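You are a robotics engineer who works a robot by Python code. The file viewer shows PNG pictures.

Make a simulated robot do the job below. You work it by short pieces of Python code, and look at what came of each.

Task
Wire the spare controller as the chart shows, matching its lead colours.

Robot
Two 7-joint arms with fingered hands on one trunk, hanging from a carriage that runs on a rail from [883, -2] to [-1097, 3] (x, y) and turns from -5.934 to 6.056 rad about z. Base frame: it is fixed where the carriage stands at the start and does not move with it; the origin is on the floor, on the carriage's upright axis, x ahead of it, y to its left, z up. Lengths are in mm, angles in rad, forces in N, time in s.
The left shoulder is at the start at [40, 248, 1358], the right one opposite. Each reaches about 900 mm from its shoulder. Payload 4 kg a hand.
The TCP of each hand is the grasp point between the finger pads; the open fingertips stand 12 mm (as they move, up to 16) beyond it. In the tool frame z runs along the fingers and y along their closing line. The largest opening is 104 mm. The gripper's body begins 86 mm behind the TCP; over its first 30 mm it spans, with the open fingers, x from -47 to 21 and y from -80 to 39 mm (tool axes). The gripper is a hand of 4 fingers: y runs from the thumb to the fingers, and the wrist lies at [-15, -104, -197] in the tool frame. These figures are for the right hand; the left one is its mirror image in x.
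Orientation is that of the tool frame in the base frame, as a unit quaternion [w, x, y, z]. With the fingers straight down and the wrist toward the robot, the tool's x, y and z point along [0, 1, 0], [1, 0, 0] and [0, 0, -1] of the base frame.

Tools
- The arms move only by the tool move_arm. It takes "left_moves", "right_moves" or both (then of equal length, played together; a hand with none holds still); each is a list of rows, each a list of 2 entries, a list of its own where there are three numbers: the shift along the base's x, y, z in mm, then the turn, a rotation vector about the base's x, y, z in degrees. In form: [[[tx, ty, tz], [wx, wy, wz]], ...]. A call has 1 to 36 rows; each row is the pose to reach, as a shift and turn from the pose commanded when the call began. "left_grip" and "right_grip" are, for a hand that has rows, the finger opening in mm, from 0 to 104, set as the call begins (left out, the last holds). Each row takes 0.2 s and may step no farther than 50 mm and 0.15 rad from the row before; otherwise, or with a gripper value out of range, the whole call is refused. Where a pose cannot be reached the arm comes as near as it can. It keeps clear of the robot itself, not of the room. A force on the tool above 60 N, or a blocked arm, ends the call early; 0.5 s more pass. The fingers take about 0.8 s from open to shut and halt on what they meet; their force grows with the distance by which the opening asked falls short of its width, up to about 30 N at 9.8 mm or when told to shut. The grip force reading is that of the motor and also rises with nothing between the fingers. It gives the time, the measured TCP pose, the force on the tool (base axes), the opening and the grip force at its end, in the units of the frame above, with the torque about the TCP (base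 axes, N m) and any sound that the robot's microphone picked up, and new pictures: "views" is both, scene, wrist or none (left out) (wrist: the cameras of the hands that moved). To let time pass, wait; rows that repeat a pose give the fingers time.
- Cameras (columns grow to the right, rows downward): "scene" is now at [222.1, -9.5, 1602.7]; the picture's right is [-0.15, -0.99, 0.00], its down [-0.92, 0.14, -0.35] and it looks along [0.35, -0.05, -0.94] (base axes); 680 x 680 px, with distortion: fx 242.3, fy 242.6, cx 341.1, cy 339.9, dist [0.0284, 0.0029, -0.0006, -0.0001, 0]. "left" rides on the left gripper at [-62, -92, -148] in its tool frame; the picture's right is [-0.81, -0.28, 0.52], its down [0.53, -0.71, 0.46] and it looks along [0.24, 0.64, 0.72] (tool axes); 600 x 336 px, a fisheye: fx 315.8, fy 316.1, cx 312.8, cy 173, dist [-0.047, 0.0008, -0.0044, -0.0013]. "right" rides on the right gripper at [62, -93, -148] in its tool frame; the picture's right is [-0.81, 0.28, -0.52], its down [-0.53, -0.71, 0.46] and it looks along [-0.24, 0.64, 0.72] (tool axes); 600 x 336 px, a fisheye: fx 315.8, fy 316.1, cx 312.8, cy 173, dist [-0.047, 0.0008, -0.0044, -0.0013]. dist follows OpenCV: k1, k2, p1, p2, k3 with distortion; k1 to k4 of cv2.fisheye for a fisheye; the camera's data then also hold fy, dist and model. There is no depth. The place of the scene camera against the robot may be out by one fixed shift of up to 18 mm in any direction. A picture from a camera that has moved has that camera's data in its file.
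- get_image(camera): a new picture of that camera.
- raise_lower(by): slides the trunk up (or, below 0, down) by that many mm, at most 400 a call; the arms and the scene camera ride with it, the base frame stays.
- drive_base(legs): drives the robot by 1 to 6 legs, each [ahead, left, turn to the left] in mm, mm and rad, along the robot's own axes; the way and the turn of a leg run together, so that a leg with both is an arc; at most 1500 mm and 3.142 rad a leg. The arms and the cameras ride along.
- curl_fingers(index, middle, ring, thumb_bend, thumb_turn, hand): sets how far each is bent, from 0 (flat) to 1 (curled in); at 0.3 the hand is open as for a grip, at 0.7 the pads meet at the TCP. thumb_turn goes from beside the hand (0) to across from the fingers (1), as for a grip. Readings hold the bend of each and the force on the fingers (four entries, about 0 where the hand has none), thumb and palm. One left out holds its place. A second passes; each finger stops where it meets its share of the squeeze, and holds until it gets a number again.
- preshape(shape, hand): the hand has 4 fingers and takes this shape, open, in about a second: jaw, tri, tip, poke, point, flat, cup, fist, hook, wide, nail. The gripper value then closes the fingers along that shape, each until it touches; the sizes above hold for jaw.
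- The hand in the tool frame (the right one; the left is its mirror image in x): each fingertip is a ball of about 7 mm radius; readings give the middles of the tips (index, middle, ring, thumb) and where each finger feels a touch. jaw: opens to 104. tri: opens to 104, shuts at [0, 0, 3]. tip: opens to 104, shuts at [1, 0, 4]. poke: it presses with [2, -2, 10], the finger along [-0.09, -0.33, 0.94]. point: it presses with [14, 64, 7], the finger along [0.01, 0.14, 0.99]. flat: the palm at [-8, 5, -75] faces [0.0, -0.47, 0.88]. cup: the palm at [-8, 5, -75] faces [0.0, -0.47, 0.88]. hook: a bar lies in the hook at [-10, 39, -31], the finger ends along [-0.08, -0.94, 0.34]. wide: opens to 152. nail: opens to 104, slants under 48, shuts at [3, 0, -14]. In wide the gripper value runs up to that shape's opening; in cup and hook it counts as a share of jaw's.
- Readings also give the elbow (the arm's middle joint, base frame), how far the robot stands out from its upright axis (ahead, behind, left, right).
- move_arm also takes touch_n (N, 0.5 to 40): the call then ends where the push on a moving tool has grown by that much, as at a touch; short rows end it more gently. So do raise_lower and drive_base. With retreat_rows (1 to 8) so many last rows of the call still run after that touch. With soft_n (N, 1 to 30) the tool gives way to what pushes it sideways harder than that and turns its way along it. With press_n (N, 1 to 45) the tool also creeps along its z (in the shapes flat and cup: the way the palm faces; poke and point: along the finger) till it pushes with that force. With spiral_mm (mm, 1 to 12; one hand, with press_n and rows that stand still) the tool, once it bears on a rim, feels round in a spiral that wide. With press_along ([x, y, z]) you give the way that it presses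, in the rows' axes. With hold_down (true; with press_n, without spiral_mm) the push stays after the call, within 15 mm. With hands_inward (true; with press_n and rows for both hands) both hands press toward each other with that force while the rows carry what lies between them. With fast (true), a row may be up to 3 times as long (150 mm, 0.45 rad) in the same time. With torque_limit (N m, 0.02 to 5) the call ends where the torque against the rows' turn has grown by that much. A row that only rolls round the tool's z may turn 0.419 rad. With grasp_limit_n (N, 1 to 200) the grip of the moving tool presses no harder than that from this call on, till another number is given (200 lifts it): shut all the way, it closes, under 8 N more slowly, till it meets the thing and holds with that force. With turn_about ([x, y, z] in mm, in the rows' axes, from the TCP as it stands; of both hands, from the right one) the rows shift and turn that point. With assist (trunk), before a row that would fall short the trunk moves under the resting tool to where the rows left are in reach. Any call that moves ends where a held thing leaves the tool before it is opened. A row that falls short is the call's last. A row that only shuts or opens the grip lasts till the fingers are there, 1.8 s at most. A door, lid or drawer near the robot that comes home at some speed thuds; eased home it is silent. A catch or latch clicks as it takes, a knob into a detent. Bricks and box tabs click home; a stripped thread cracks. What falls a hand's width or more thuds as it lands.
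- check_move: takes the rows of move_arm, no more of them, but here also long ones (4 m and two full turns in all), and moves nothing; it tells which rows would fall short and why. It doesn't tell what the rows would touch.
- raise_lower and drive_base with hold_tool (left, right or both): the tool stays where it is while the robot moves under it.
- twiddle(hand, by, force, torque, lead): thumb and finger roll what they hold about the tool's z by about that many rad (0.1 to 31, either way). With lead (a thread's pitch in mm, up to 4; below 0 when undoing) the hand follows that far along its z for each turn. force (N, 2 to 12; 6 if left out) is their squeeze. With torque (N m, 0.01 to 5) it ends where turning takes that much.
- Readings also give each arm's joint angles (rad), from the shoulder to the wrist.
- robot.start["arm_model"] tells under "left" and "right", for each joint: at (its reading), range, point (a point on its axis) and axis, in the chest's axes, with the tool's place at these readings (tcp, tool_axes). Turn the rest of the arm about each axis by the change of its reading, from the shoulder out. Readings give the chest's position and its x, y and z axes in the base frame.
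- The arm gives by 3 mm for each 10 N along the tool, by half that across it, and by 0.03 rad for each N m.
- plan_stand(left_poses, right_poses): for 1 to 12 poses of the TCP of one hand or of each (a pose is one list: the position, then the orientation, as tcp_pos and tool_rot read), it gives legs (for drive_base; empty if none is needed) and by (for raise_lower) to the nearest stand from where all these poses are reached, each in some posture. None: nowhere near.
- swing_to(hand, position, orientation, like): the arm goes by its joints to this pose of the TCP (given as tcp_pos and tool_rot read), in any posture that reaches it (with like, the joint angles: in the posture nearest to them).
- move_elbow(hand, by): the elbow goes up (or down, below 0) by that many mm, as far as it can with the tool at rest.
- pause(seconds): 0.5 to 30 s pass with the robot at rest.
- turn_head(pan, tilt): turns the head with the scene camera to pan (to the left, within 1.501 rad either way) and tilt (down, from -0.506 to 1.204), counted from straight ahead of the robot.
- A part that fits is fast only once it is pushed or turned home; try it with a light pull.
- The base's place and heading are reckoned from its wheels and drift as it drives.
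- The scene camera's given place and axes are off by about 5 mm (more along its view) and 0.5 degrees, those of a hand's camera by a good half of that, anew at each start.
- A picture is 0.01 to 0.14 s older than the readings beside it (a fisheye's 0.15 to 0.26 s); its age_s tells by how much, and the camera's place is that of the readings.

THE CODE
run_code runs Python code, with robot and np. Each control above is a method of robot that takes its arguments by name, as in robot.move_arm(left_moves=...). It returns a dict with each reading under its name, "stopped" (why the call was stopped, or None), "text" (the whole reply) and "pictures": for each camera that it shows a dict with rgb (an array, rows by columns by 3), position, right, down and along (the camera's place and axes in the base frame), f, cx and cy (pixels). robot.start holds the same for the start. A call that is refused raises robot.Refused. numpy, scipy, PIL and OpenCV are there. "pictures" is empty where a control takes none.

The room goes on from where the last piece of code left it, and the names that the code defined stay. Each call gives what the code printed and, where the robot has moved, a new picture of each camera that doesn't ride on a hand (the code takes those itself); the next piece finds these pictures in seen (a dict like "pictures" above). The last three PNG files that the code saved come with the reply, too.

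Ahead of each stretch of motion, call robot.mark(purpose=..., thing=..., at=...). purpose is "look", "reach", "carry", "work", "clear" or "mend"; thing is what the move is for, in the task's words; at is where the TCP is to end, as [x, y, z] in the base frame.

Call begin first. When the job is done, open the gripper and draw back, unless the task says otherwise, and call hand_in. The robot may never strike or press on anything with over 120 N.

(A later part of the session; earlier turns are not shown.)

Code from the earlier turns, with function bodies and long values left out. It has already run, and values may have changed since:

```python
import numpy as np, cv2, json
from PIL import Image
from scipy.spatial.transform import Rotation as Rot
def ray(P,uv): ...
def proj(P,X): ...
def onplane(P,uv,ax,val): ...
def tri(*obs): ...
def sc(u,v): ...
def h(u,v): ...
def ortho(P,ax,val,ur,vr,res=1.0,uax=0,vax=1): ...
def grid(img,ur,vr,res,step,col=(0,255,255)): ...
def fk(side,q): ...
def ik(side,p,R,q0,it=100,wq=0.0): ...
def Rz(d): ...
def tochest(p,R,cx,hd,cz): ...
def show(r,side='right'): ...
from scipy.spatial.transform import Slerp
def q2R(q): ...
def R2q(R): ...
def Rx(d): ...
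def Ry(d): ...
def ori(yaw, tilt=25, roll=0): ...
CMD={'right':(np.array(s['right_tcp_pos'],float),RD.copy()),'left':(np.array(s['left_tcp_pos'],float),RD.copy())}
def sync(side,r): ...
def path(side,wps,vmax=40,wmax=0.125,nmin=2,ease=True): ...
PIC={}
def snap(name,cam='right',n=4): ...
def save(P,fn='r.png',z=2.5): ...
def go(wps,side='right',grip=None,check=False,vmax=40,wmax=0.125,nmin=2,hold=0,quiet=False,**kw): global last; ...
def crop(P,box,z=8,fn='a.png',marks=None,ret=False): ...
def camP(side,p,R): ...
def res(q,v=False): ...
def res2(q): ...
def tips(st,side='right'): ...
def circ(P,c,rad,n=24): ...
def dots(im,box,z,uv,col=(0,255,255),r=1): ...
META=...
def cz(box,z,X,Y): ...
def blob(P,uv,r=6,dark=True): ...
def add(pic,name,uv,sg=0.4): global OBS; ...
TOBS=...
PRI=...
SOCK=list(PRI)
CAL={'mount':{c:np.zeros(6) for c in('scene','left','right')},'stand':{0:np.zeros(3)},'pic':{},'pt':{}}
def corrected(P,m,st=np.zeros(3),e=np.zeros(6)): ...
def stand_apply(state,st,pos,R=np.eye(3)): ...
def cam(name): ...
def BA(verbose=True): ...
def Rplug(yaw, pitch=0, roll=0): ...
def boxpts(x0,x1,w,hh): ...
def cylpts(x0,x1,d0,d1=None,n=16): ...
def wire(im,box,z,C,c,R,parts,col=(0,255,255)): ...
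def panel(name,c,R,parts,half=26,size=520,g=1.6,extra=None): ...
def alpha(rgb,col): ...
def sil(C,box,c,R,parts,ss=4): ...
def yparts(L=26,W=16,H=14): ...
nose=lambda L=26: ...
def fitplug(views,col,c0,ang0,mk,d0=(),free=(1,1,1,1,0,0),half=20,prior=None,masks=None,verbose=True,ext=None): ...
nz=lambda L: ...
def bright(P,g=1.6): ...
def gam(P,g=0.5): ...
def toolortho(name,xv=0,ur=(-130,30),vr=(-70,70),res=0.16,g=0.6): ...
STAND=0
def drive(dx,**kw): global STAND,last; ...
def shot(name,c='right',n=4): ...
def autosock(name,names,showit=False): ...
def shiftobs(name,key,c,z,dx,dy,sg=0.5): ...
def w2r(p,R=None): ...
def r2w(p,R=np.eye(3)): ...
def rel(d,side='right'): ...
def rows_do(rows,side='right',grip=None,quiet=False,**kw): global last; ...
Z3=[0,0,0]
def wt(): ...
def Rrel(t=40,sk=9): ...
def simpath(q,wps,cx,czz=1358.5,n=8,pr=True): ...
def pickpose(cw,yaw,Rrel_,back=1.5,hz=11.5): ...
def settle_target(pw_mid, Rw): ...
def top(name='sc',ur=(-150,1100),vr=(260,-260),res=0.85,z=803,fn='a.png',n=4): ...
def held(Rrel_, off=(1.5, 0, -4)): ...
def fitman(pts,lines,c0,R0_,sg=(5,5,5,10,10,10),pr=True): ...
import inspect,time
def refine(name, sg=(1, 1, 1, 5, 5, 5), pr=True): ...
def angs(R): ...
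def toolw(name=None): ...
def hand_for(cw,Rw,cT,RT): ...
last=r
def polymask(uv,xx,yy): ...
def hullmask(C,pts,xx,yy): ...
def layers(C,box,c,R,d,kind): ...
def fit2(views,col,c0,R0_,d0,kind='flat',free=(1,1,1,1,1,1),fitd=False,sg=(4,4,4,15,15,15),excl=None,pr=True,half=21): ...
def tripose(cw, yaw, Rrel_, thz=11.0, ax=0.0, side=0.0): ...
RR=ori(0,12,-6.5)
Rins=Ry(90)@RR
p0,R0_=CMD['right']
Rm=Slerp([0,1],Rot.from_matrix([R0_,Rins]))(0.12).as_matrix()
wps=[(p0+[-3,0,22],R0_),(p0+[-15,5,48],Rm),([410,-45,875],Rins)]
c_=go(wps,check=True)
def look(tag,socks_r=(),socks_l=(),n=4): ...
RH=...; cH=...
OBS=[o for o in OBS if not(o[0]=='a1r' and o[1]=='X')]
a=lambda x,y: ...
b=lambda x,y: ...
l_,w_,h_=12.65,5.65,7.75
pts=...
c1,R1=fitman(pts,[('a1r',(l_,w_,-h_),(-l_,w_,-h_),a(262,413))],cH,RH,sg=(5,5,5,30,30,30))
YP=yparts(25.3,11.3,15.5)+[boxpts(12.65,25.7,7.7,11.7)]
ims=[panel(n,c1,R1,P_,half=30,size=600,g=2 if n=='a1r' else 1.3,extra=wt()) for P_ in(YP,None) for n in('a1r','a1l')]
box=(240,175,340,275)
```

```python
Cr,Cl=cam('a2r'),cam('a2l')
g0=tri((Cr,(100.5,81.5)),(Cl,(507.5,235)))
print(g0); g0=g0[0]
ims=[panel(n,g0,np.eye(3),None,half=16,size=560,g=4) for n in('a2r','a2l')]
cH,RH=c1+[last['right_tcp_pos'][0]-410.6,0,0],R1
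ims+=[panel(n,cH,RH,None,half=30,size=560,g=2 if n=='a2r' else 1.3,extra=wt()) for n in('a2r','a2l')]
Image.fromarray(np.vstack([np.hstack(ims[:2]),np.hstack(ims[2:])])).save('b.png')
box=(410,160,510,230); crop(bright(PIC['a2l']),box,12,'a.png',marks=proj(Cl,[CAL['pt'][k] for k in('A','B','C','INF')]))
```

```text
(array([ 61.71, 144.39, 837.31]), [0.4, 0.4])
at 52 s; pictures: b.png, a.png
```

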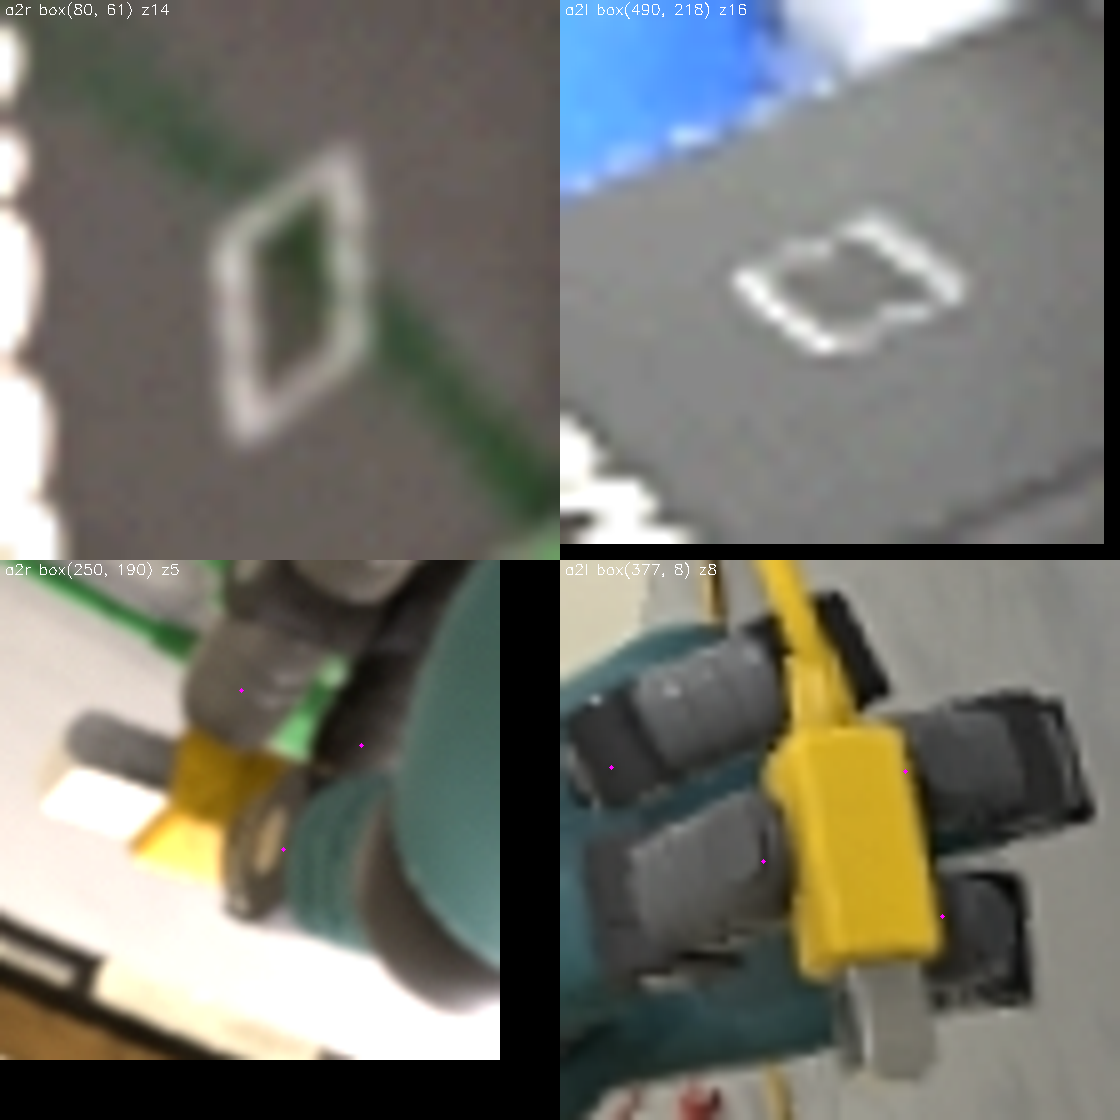

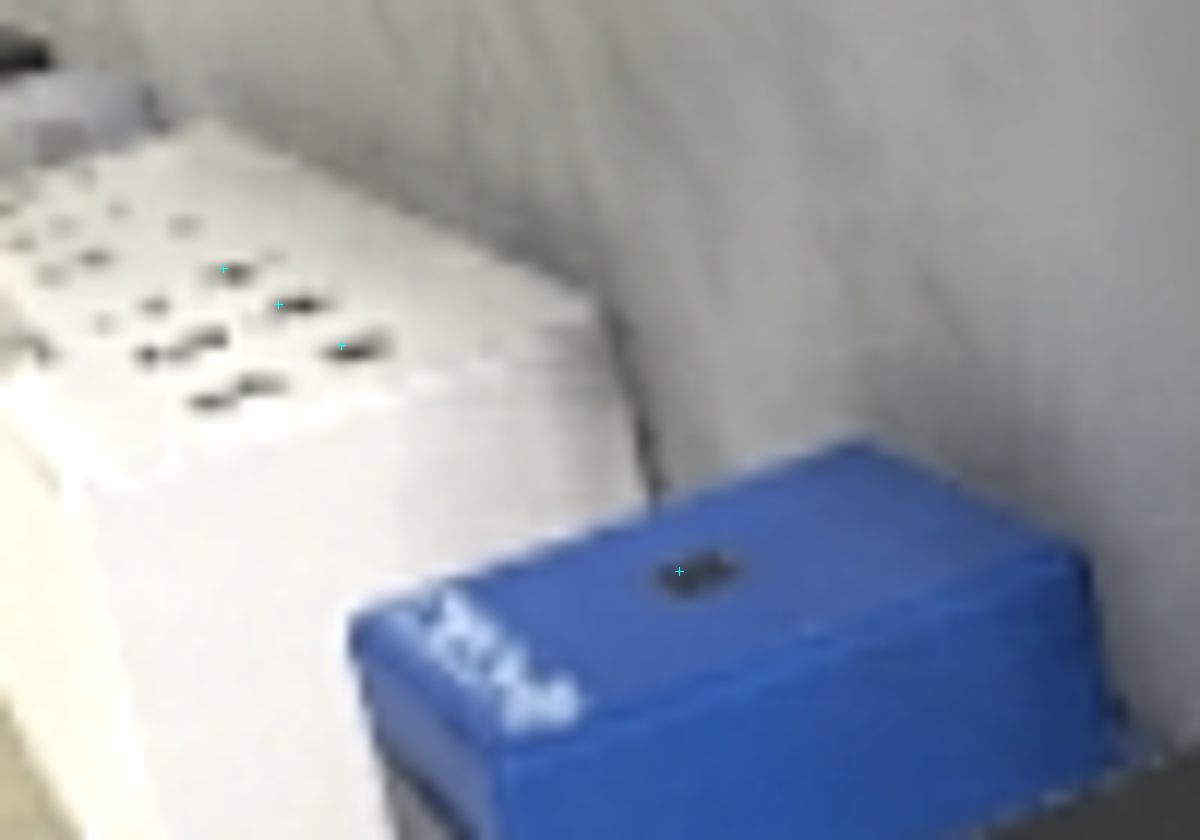

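```python
add('a2r','COL',cz((80,61),14,293,294),0.25); add('a2l','COL',cz((490,218),16,849-560,285),0.25)
for k,xy in dict(A=(357,349),B=(299,304),C=(237,270),INF=(696,573)).items(): add('a2l',k,cz((410,160),12,*xy),0.35)
src=inspect.getsource(BA) if 0 else None
def BA(verbose=False,keep=None):
    pics=sorted({o[0] for o in OBS}|{o[0] for o in TOBS}); names=sorted({o[1] for o in OBS}); stands=sorted({META[p][1] for p in pics}-{0})
    pt={}
    for n in names:
        if n in CAL['pt']: pt[n]=CAL['pt'][n]
        elif n in PRI: pt[n]=np.array(PRI[n],float)
        else: pt[n]=tri(*[(cam(o[0]),o[2]) for o in OBS if o[1]==n])[0]
    cams=['scene','left','right']
    x0=np.r_[np.concatenate([CAL['mount'][c] for c in cams]),np.concatenate([CAL['pic'].get(p,np.zeros(6)) for p in pics]),np.concatenate([pt[n] for n in names]),np.concatenate([CAL['stand'].get(k,np.zeros(3)) for k in stands]+[np.zeros(0)])]
    iM={c:6*i for i,c in enumerate(cams)}; iE={p:18+6*i for i,p in enumerate(pics)}; k0=18+6*len(pics); iX={n:k0+3*i for i,n in enumerate(names)}; k0+=3*len(names); iS={n:k0+3*i for i,n in enumerate(stands)}
    byp={p:[o for o in OBS if o[0]==p] for p in pics}; byt={p:[o for o in TOBS if o[0]==p] for p in pics}
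    def rp(x,p):
        c,k=META[p]; S=x[iS[k]:iS[k]+3] if k else np.zeros(3); e=x[iE[p]:iE[p]+6]
        C=corrected(PIC[p],x[iM[c]:iM[c]+6],S,e); r=[]
        if byp[p]: r+=list(((proj(C,[x[iX[o[1]]:iX[o[1]]+3] for o in byp[p]])-np.array([o[2] for o in byp[p]]))/np.array([o[3] for o in byp[p]])[:,None]).ravel())
        C0=C if c!='right' else corrected(PIC[p],x[iM[c]:iM[c]+6],S)
        for o in byt[p]: r+=list((proj(C0,stand_apply(PIC[p]['state'],S,tips(PIC[p]['state'])[o[1]])[0])[0]-o[2])/o[3])
        return np.r_[r,e/([.7,.7,.7,2.5,2.5,2.5] if c=='right' else [.4,.4,.4,1.5,1.5,1.5])]
    def rg(x):
        r=list(x[:6]/[10,10,10,8,8,8])+list(x[6:12]/[2,2,2,4,4,4])+list(x[12:18]/[2,2,2,4,4,4])
        for k in stands: r+=list((x[iS[k]:iS[k]+3]-(x[iS[k-1]:iS[k-1]+3] if k-1 in iS else 0))/[5,2,4])
        so=[n for n in SOCK if n in iX]; mz=np.mean([x[iX[n]+2] for n in so]); my=np.mean([x[iX[n]+1] for n in so])
        for n in so: r+=[(x[iX[n]+2]-mz)/(0.2 if n in('A','B','C','X','Y','IN') else .4),(x[iX[n]+1]-my)/(0.2 if n in('A','B','C','X','Y','IN') else .5)]
        return np.array(r)
    x=x0
    for it in range(5):
        H=np.zeros((len(x),)*2); g_=np.zeros(len(x)); cost=0
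        blocks=[(lambda y,p=p:rp(y,p),list(range(iM[META[p][0]],iM[META[p][0]]+6))+list(range(iE[p],iE[p]+6))+([iS[META[p][1]]+j for j in range(3)] if META[p][1] else [])+[iX[o[1]]+j for o in byp[p] for j in range(3)]) for p in pics]+[(rg,list(range(18))+list(range(18+6*len(pics),len(x))))]
        for f,idx in blocks:
            r=f(x); J=np.zeros((len(r),len(idx)))
            for j,i in enumerate(idx):
                y=x.copy(); y[i]+=0.01; J[:,j]=(f(y)-r)/0.01
            w=1/np.sqrt(1+(r/2)**2); H[np.ix_(idx,idx)]+=J.T@(J*w[:,None]); g_[idx]+=J.T@(w*r); cost+=(w*r*r).sum()/2
        x=x-np.linalg.solve(H+1e-6*np.eye(len(x)),g_)
    CAL['mount']={c:x[iM[c]:iM[c]+6] for c in cams}; CAL['pic']={p:x[iE[p]:iE[p]+6] for p in pics}; CAL['pt']={n:x[iX[n]:iX[n]+3] for n in names}; CAL['stand'].update({k:x[iS[k]:iS[k]+3] for k in stands})
    if verbose:
        for p in pics: print(p,np.round(rp(x,p)[:-6],1),CAL['pic'][p])
    print('cost',round(cost,1),'mount',CAL['mount'],'stand',CAL['stand'][STAND]); print({n:CAL['pt'][n] for n in SOCK if n in iX})
BA(); X=CAL['pt']; print(CAL['pic']['a2r'],CAL['pic']['a2l'])
a=lambda x,y:cz((250,190),5,x,y-560); b=lambda x,y:cz((377,8),8,x-560,y-560)
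pts=[('a2r',(l_,-w_,h_),a(181,733)),('a2r',(l_,w_,h_),a(166,803)),('a2r',(l_,w_,-h_),a(131,853)),('a2l',(l_,w_,-h_),b(835,962)),('a2l',(l_,-w_,-h_),b(945,955)),('a2l',(l_,w_,h_),b(803,977)),('a2l',(-l_,w_,-h_),b(797,733)),('a2l',(-l_,-w_,-h_),b(903,726)),('a2l',(-l_,w_,h_),b(762,768)),
('a2r',(23,3.9,5.9),a(62,763)),('a2r',(23,3.9,-5.9),a(40,805)),('a2r',(23,-3.9,5.9),a(84,712))]
c1,R1=fitman(pts,[('a2r',(l_,w_,-h_),(-l_,w_,-h_),a(220,883))],cH,RH,sg=(8,8,8,30,30,30))
print(c1,angs(R1),'tips in plug frame',(wt()-c1)@R1)
YP=yparts(25.3,11.3,15.5)+[boxpts(12.65,23,7.8,11.8),boxpts(25.9,26,4,8)]
ims=[panel(n,c1,R1,YP,half=30,size=720,g=2 if n=='a2r' else 1.3,extra=wt()) for n in('a2r','a2l')]
Image.fromarray(np.hstack(ims)).save('b.png')
```

```text
cost 35.7 mount {'scene': array([-0.81,  0.14, -3.29,  1.21, -0.42, -2.13]), 'left': array([ 1.18,  0.91, -3.87, -0.14, -2.9 ,  1.8 ]), 'right': array([1.73, 2.93, 1.65, 0.02, 1.23, 2.77])} stand [ 1.86 -0.74  1.33]
{'A': array([357.7 , 143.4 , 838.14]), 'B': array([402.63, 143.38, 838.14]), 'C': array([447.61, 143.35, 838.15]), 'X': array([507.56, 143.36, 838.16]), 'Y': array([552.57, 143.43, 838.08]), 'IN': array([604.54, 143.46, 838.17]), 'INF': array([192.43, 143.55, 838.04]), 'SUP': array([762.67, 143.46, 838.27]), 'COL': array([ 62.66, 143.49, 838.05])}
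[-0.2  -0.1   0.08 -0.03  0.52  0.6 ] [ 0.07  0.    0.27  0.45 -2.36 -0.06]
shift in plug axes [0.11 1.01 0.67] rot [-6.41 -0.49  8.5 ] res [-1.6 -5.4 -1.7  1.  -5.3 -0.5  1.2 -0.9 -0.8 -0.7  0.   2.2 -0.6 -1.4 -1.7 -0.7 -0.1 -0.4  4.5  3.   1.6  1.3  0.7 -0.2  0.6]
[ 54.67 -45.73 879.6 ] [-4.2 10.7  5.1] tips in plug frame [[  5.51 -12.79   7.71]
 [-11.17 -11.34   6.53]
 [-31.4    7.05  72.5 ]
 [ -2.03   6.48   8.61]]
at 52 s; pictures: b.png
```

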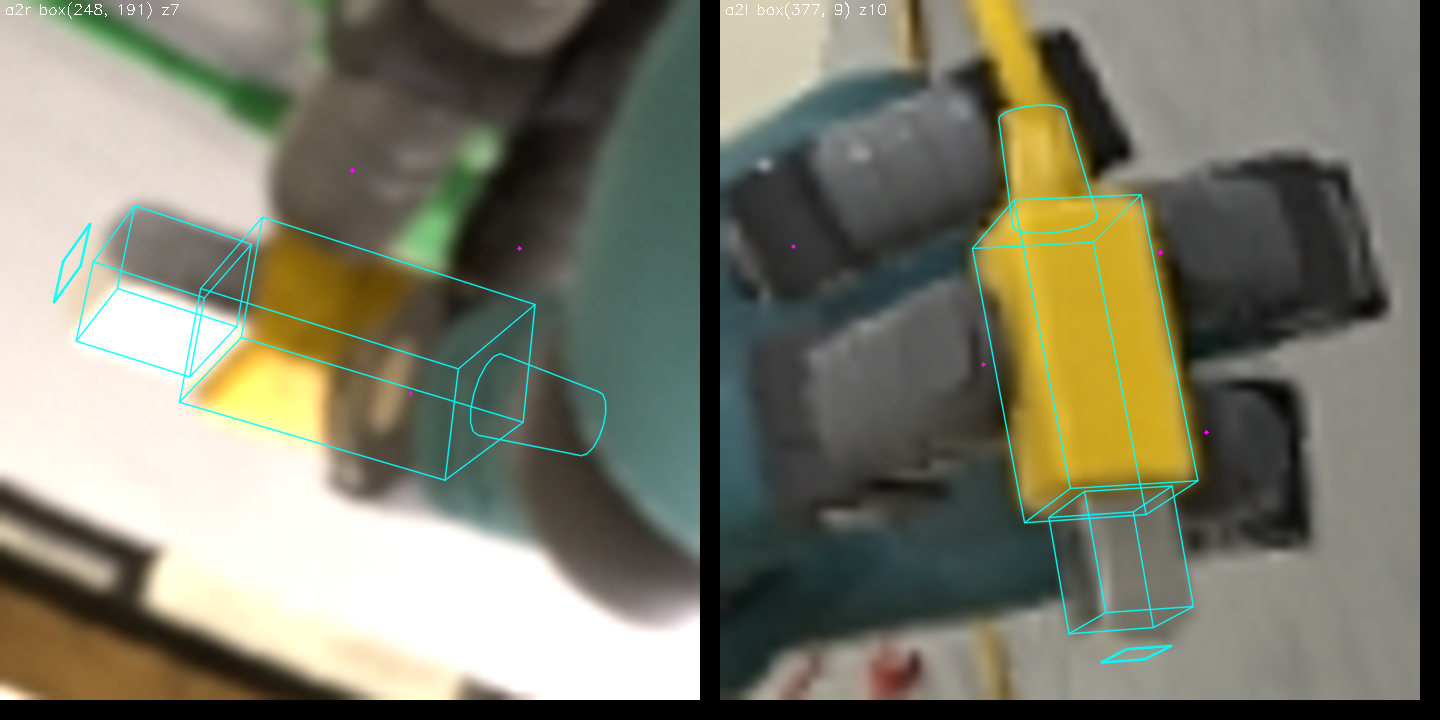

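```python
RFLAT=Ry(90)@Rplug(0)
def handpts(p,R):
    P_=np.array([[20,37,-80],[12,35,-40],[-14,35,-40],[-35,38,-78],[-28,32,-22],[24,30,-90],[62,-93,-148],[13,10,5]])@R.T+p; return P_
def aim(c,Rp,tipw,corr,name=None):
    # turn the hand by corr (world) about the plug and bring the nose tip to tipw
    p,R=toolw(); tip=c+Rp@[26,0,0]; pn=np.array(tipw,float)-corr@(tip-p); Rn=corr@R
    pr,Rr=w2r(pn,Rn); p_now=np.array(last['right_tcp_pos']); R_now=q2R(last['right_tool_rot'])
    return (CMD['right'][0]+(pr-p_now),Rr@R_now.T@CMD['right'][1]),handpts(pn,Rn)
Rpred=Ry(-2)@Rx(4)@R1
corr=Rz(2)@Ry(3.5)@Rx(-15)
print(angs(Rpred),angs(corr@Rpred))
tgt_,HPn=aim(c1,Rpred,X['COL']+[0,-6,0],corr); print(tgt_[0]); print(HPn)
p0,R0_=CMD['right']
wps=[(tgt_[0]+[0,-45,6],tgt_[1]),tgt_]
go(wps,check=True,vmax=44)
```

```text
[-3.7 14.8  6.7] [-1.6 -0.4  4.4]
[ 71.7  110.88 834.46]
[[157.71 109.07 801.88]
 [116.89 107.5  801.76]
 [112.74  82.62 808.09]
 [147.    56.48 814.1 ]
 [ 92.58  72.5  812.6 ]
 [167.77 113.29 808.66]
 [223.41 173.04 923.86]
 [ 71.18 121.11 821.15]]
5 rows: right hand would fall short: row 4, 5 (row 4: the arm is stretched; short by 7.0 mm and 0.0 rad; the last pose is in reach with the trunk moved by -150.0 mm; with assist the robot looks for a place from which the rows are in reach)
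right fingertips at the last pose, as now bent (base frame): [[70.0, 116.0, 825.0], [68.0, 99.0, 827.0], [133.0, 79.0, 850.0], [69.0, 110.0, 844.0]]
at 52 s; pictures: scene
```

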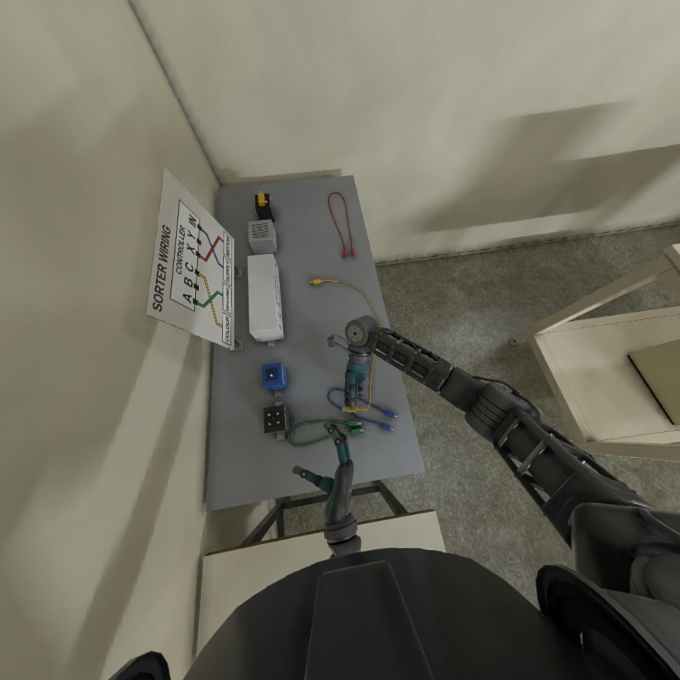

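```python
Rpred=Ry(-3)@Rx(6)@R1
pt_,Rt_=toolw(); cT=Rt_.T@(c1-pt_)+[0,0,-1.5]; RT=Rt_.T@Rpred
pd,Rd=hand_for([140,62,808.5],Rplug(55),cT,RT); print(pd,Rd)
robot.mark(purpose='mend',thing='yellow lead plug: set down to take a steadier grip',at=[float(v) for v in pd])
p0,R0_=CMD['right']
wps=[(np.r_[(p0*0.35+pd*0.65)[:2],858],Slerp([0,1],Rot.from_matrix([R0_,Rd]))(0.7).as_matrix()),(pd+[0,0,7],Rd)]
c_=go(wps,check=True,wmax=0.135)
if 'every row' in c_['text']:
    r=go(wps,wmax=0.135)
    look('a3')
    p,R=toolw(); c2=p+R@cT; R2=R@RT
    ims=[panel(n,c2,R2,YP,half=36,size=700,g=1.5,extra=wt()) for n in('a3r','a3l')]
    Image.fromarray(np.hstack(ims)).save('b.png')
```

```text
[141.49  65.81 818.12] [[-0.62  0.78 -0.08]
 [ 0.78  0.62  0.08]
 [ 0.11 -0.02 -0.99]]
13 rows: every row is in reach
right fingertips at the last pose, as now bent (base frame): [[143.0, 76.0, 821.0], [155.0, 64.0, 819.0], [160.0, 39.0, 886.0], [137.0, 56.0, 822.0]]
time 54.9
stopped None
right_tcp_pos [140.9, 65.6, 825.5]
right_tool_rot [-0.056, 0.433, 0.899, 0.016]
right_contact_force [-1.6, -0.2, 2.9]
right_ft_torque [0.03, 0.05, 0.01]
right_grip_width 2.6
right_gripper_force 20.8
right_bend [0.7, 0.7, 1.0, 0.68, 1.0]
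right_finger forces [10.0, 9.4, 0.0, 0.0, 17.7, 0.0]
right_fingertips [[9.6, 6.1, 4.7], [-14.3, 5.5, 3.2], [-25.0, -4.3, -65.7], [1.8, -9.2, 1.7]]
right_joint angles [0.459, 0.401, -1.312, 1.712, 0.246, -0.888, 0.714]
right_elbow [-44.8, -346.1, 1084.5]
chest position [-230.4, -0.8, 1359.3]
robot x, y, heading [-231.3, -0.3, 0.0]
stands out [433.0, 296.0, 353.0, 417.0]
* right_touch [[8.0, 6.8, 11.0], [-11.8, 1.9, 1.5], None, [-1.0, -7.9, 4.9]]
* right joints allow a turn about the tool's z of [0.349, -3.316]
cmd [141.49  65.81 825.12] rot err deg [0.12 0.11 0.13]
at 55 s; pictures: scene, b.png
```

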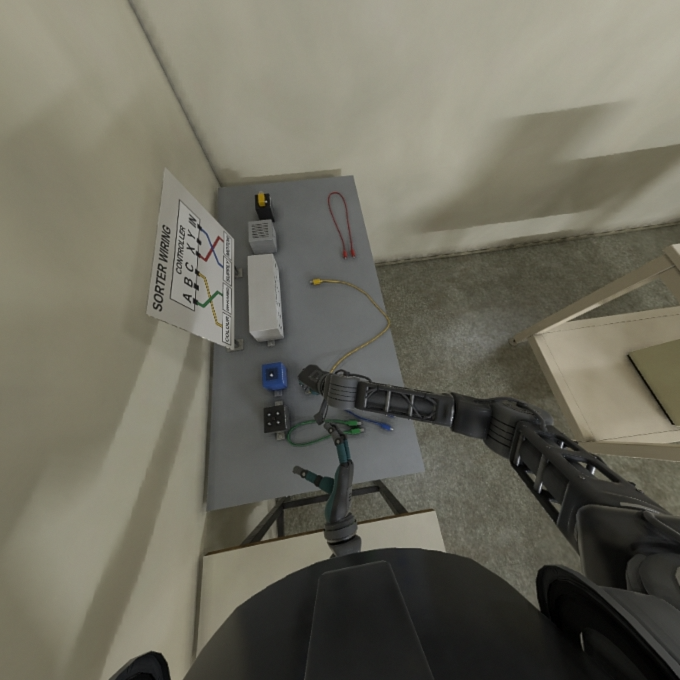

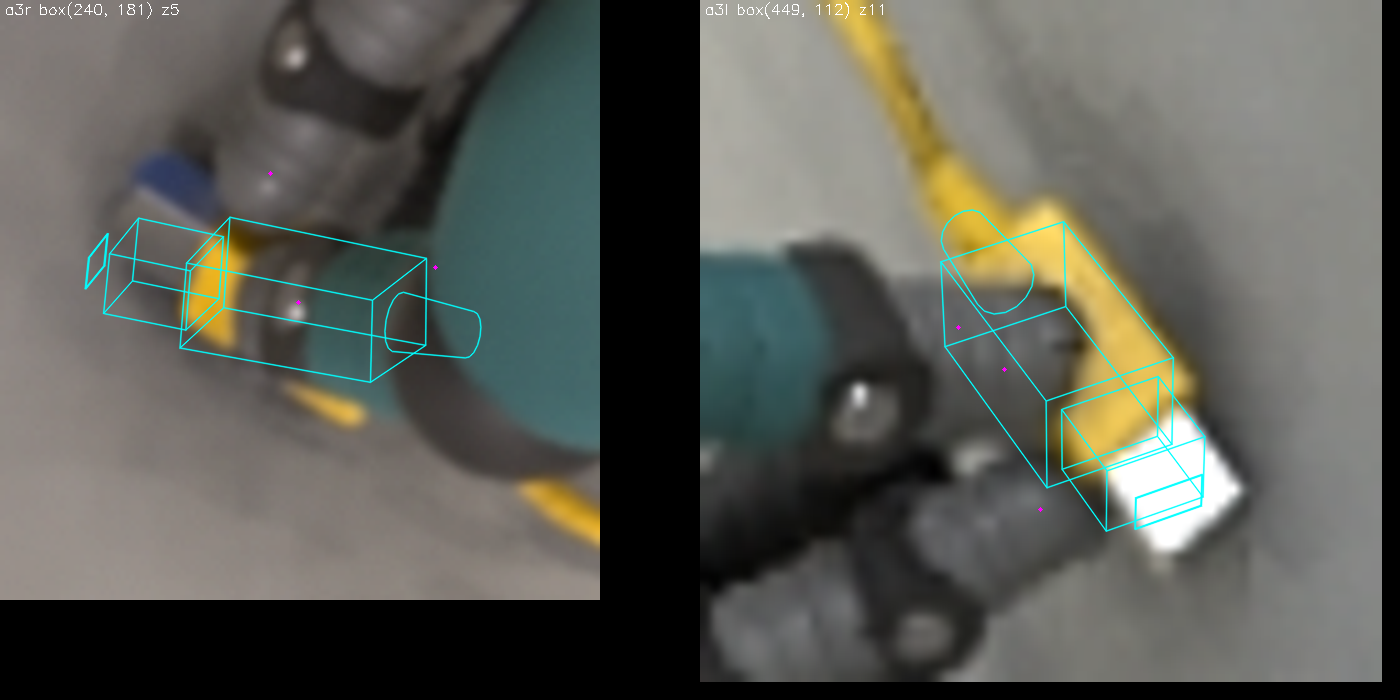

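```python
ims=[panel(n,c2,R2,None,half=30,size=720,g=2 if n=='a3r' else 1.3) for n in('a3r','a3l')]
Image.fromarray(np.hstack(ims)).save('b.png'); save(PIC['a3l'],'l.png',2)
top('s3')
```

```text
at 55 s; pictures: b.png, l.png, a.png
```

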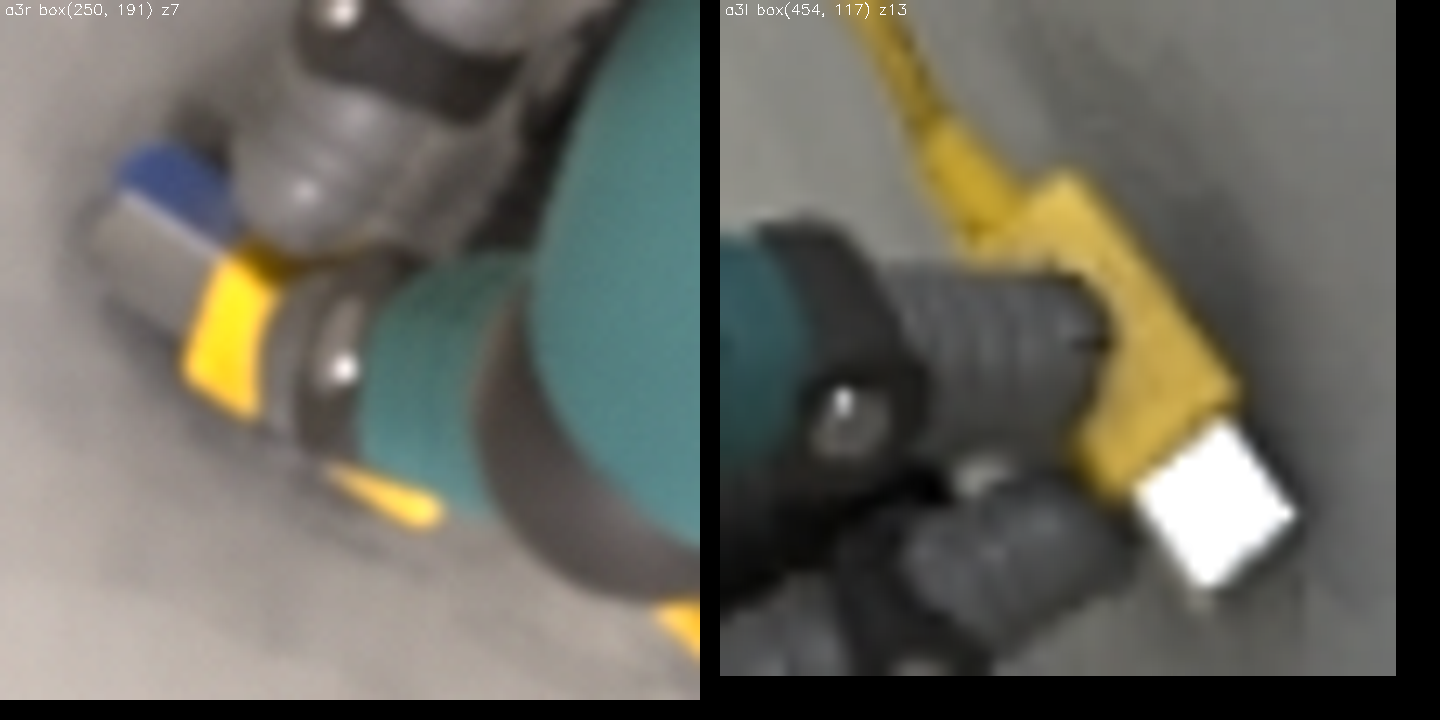

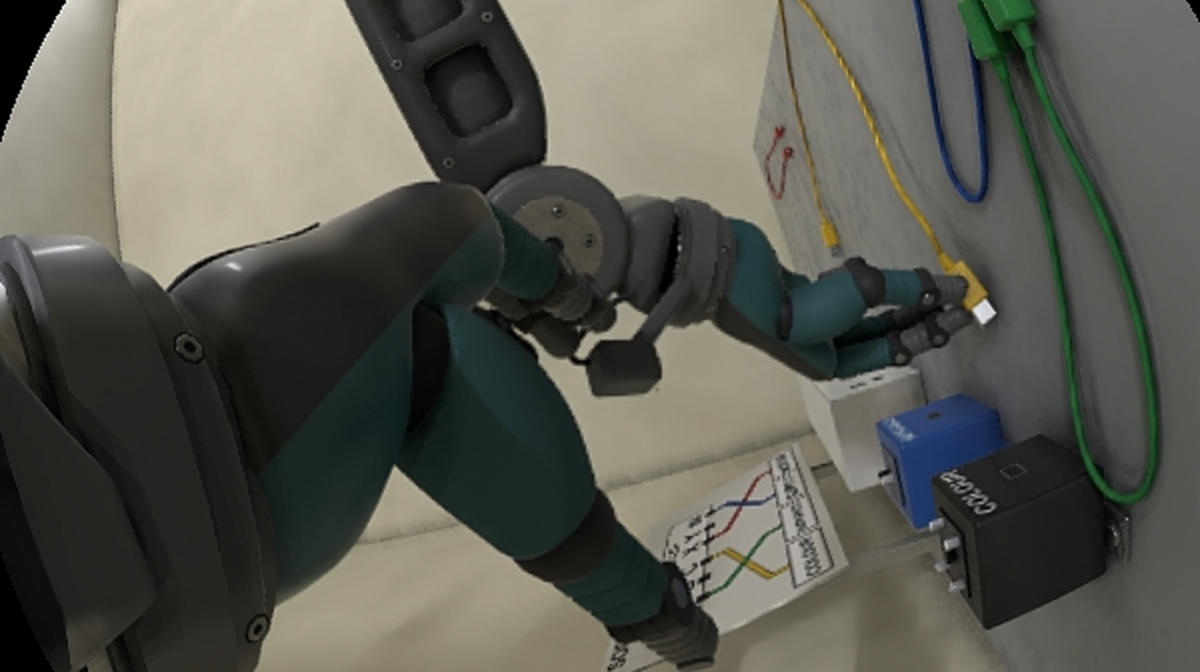

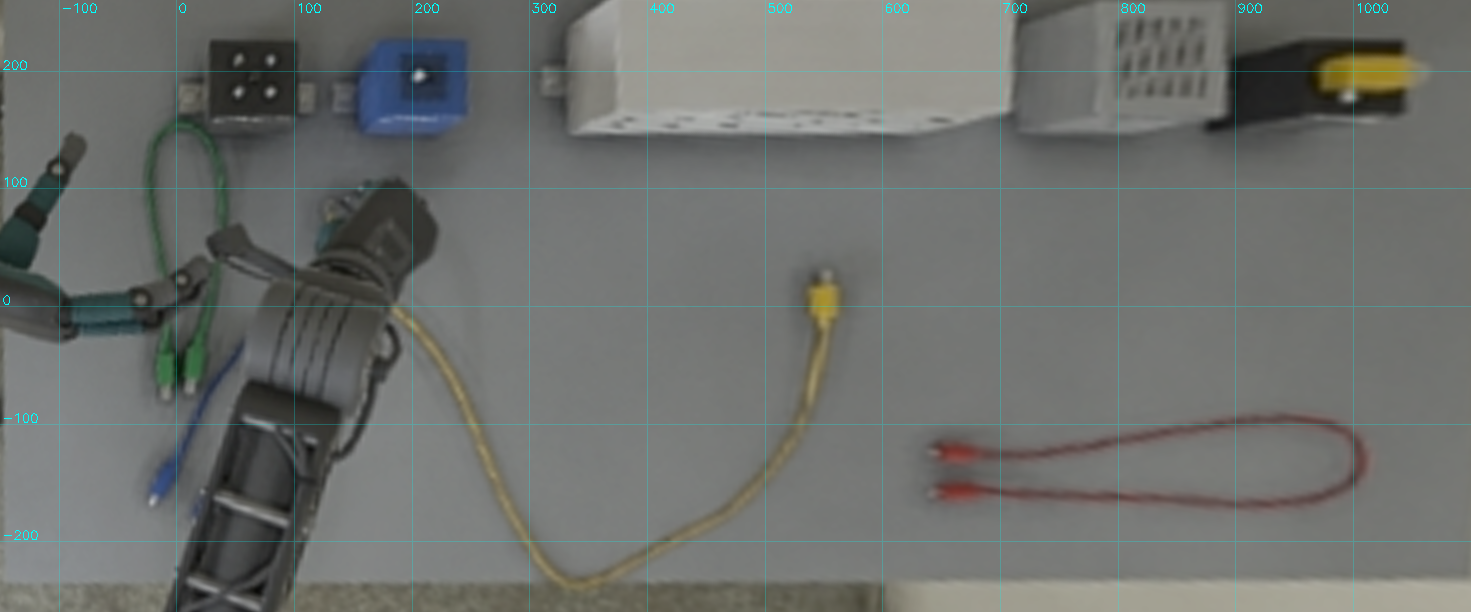

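```python
a=lambda x,y:cz((250,191),7,x,y); b=lambda x,y:cz((454,117),13,x-720,y)
pts=[('a3r',(l_,w_,h_),a(228,255)),('a3r',(l_,w_,-h_),a(183,377)),('a3r',(-l_,w_,-h_),a(445,518)),('a3r',(23,3.9,5.9),a(120,190)),('a3r',(23,-3.9,5.9),a(158,141)),
('a3l',(l_,w_,-h_),b(1245,388)),('a3l',(-l_,w_,-h_),b(1070,170)),('a3l',(-l_,w_,h_),b(965,252)),('a3l',(13,3.9,-5.9),b(1222,418)),('a3l',(23,3.9,-5.9),b(1297,512)),('a3l',(23,3.9,5.9),b(1208,592)),('a3l',(13,3.9,5.9),b(1135,490))]
c3,R3=fitman(pts,[],c2,R2,sg=(8,8,8,60,60,60))
print(c3,angs(R3),R3[:,2],'tips in plug frame',(wt()-c3)@R3)
print('corner heights',(boxpts(-13,13,12,16)@R3.T+c3)[:,2], wt())
ims=[panel(n,c3,R3,YP,half=30,size=720,g=2 if n=='a3r' else 1.3,extra=wt()) for n in('a3r','a3l')]
Image.fromarray(np.hstack(ims)).save('b.png')
crop(bright(PIC['a3l']),(395,95,435,135),20,'a.png')
```

```text
shift in plug axes [-1.26 -2.01 -2.76] rot [ 18.19   9.74 -28.12] res [-0.5  0.2 -0.5 -2.  -3.9 -2.8  1.5  2.7  2.3  2.9 -0.1  0.7  0.8  0.1 -2.9  3.   1.3 -0.6 -0.  -1.1 -1.8 -1.2 -0.6  0.4]
[141.58  62.73 813.12] [ 28.6 -13.4  69.6] [0.13 0.32 0.94] tips in plug frame [[ 10.39  -3.1   12.7 ]
 [-12.33  -8.35   7.2 ]
 [-47.19  12.76  64.61]
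 [ -0.53   9.96   8.94]]
corner heights [807.09 822.09 810.19 825.19 801.04 816.04 804.15 819.15] [[141.07  76.98 821.81]
 [155.54  57.93 820.57]
 [160.52  38.17 887.97]
 [134.23  61.13 824.2 ]]
at 55 s; pictures: b.png, a.png
```

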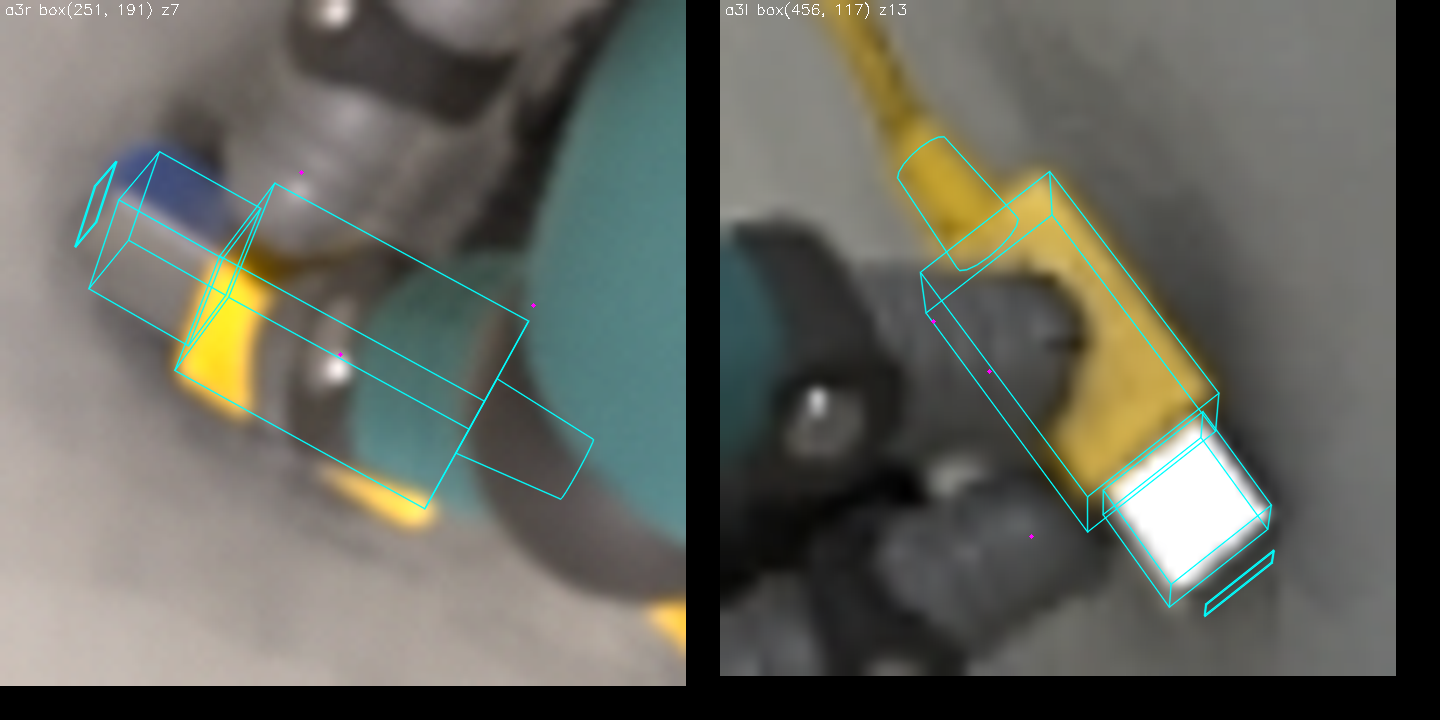

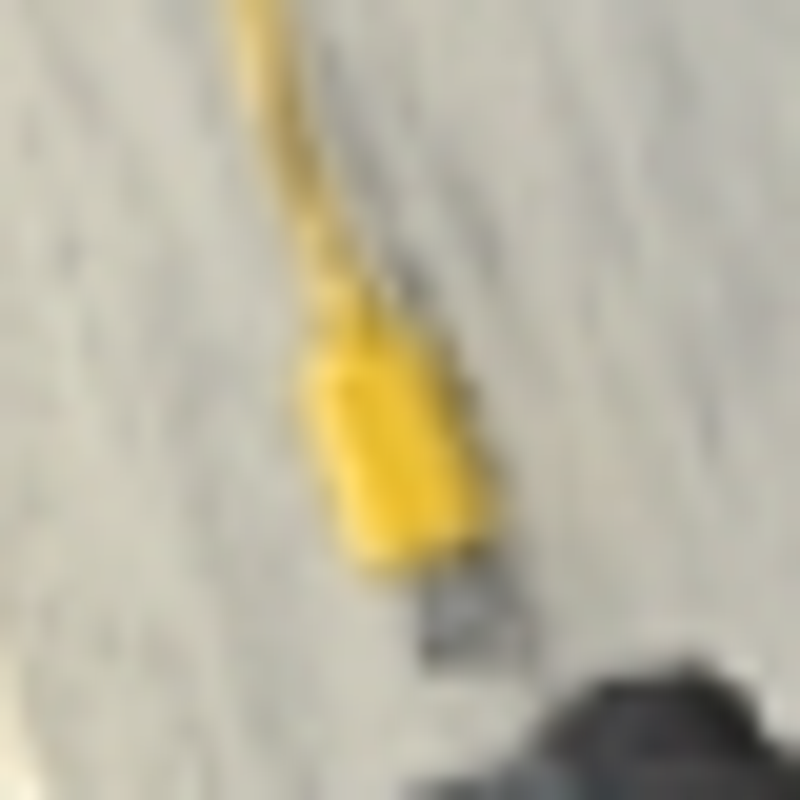

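```python
r=rows_do([([0,0,-1],Z3),([0,0,-1],Z3),([0,0,0],Z3)],grip=34,quiet=True)
p0,R0_=CMD['right']
RR=ori(0,40,0)@Rx(-7)
r=go([(p0+[0,0,14],R0_),(np.array([143,58,850]),Rz(38)@RR)],vmax=15,wmax=0.11,quiet=True)
r=robot.preshape(shape='tip',hand='right'); last=r; show(r)
look('a4')
save(PIC['a4r'],'r.png',2); save(PIC['a4l'],'l.png',2)
```

```text
time 58.9
stopped None
right_tcp_pos [142.6, 57.1, 849.2]
right_tool_rot [-0.281, 0.429, 0.834, 0.202]
right_contact_force [-0.6, -0.2, -0.3]
right_ft_torque [0.0, 0.01, 0.0]
right_grip_width 90.7
right_gripper_force 0.0
right_bend [0.31, 0.9, 0.95, 0.35, 0.98]
right_finger forces [0.0, 0.0, 0.0, 0.1, 0.1, 0.0]
right_fingertips [[0.9, 57.7, 2.0], [-10.0, -4.0, -42.4], [-24.8, -7.5, -55.8], [-0.4, -59.5, 2.3]]
right_joint angles [0.56, 0.6, -1.405, 1.639, 1.093, -0.265, 0.421]
right_elbow [-32.6, -406.5, 1117.9]
chest position [-230.4, -0.9, 1359.3]
robot x, y, heading [-231.3, -0.3, 0.0]
stands out [449.0, 296.0, 353.0, 479.0]
at 61 s; pictures: scene, r.png, l.png
```

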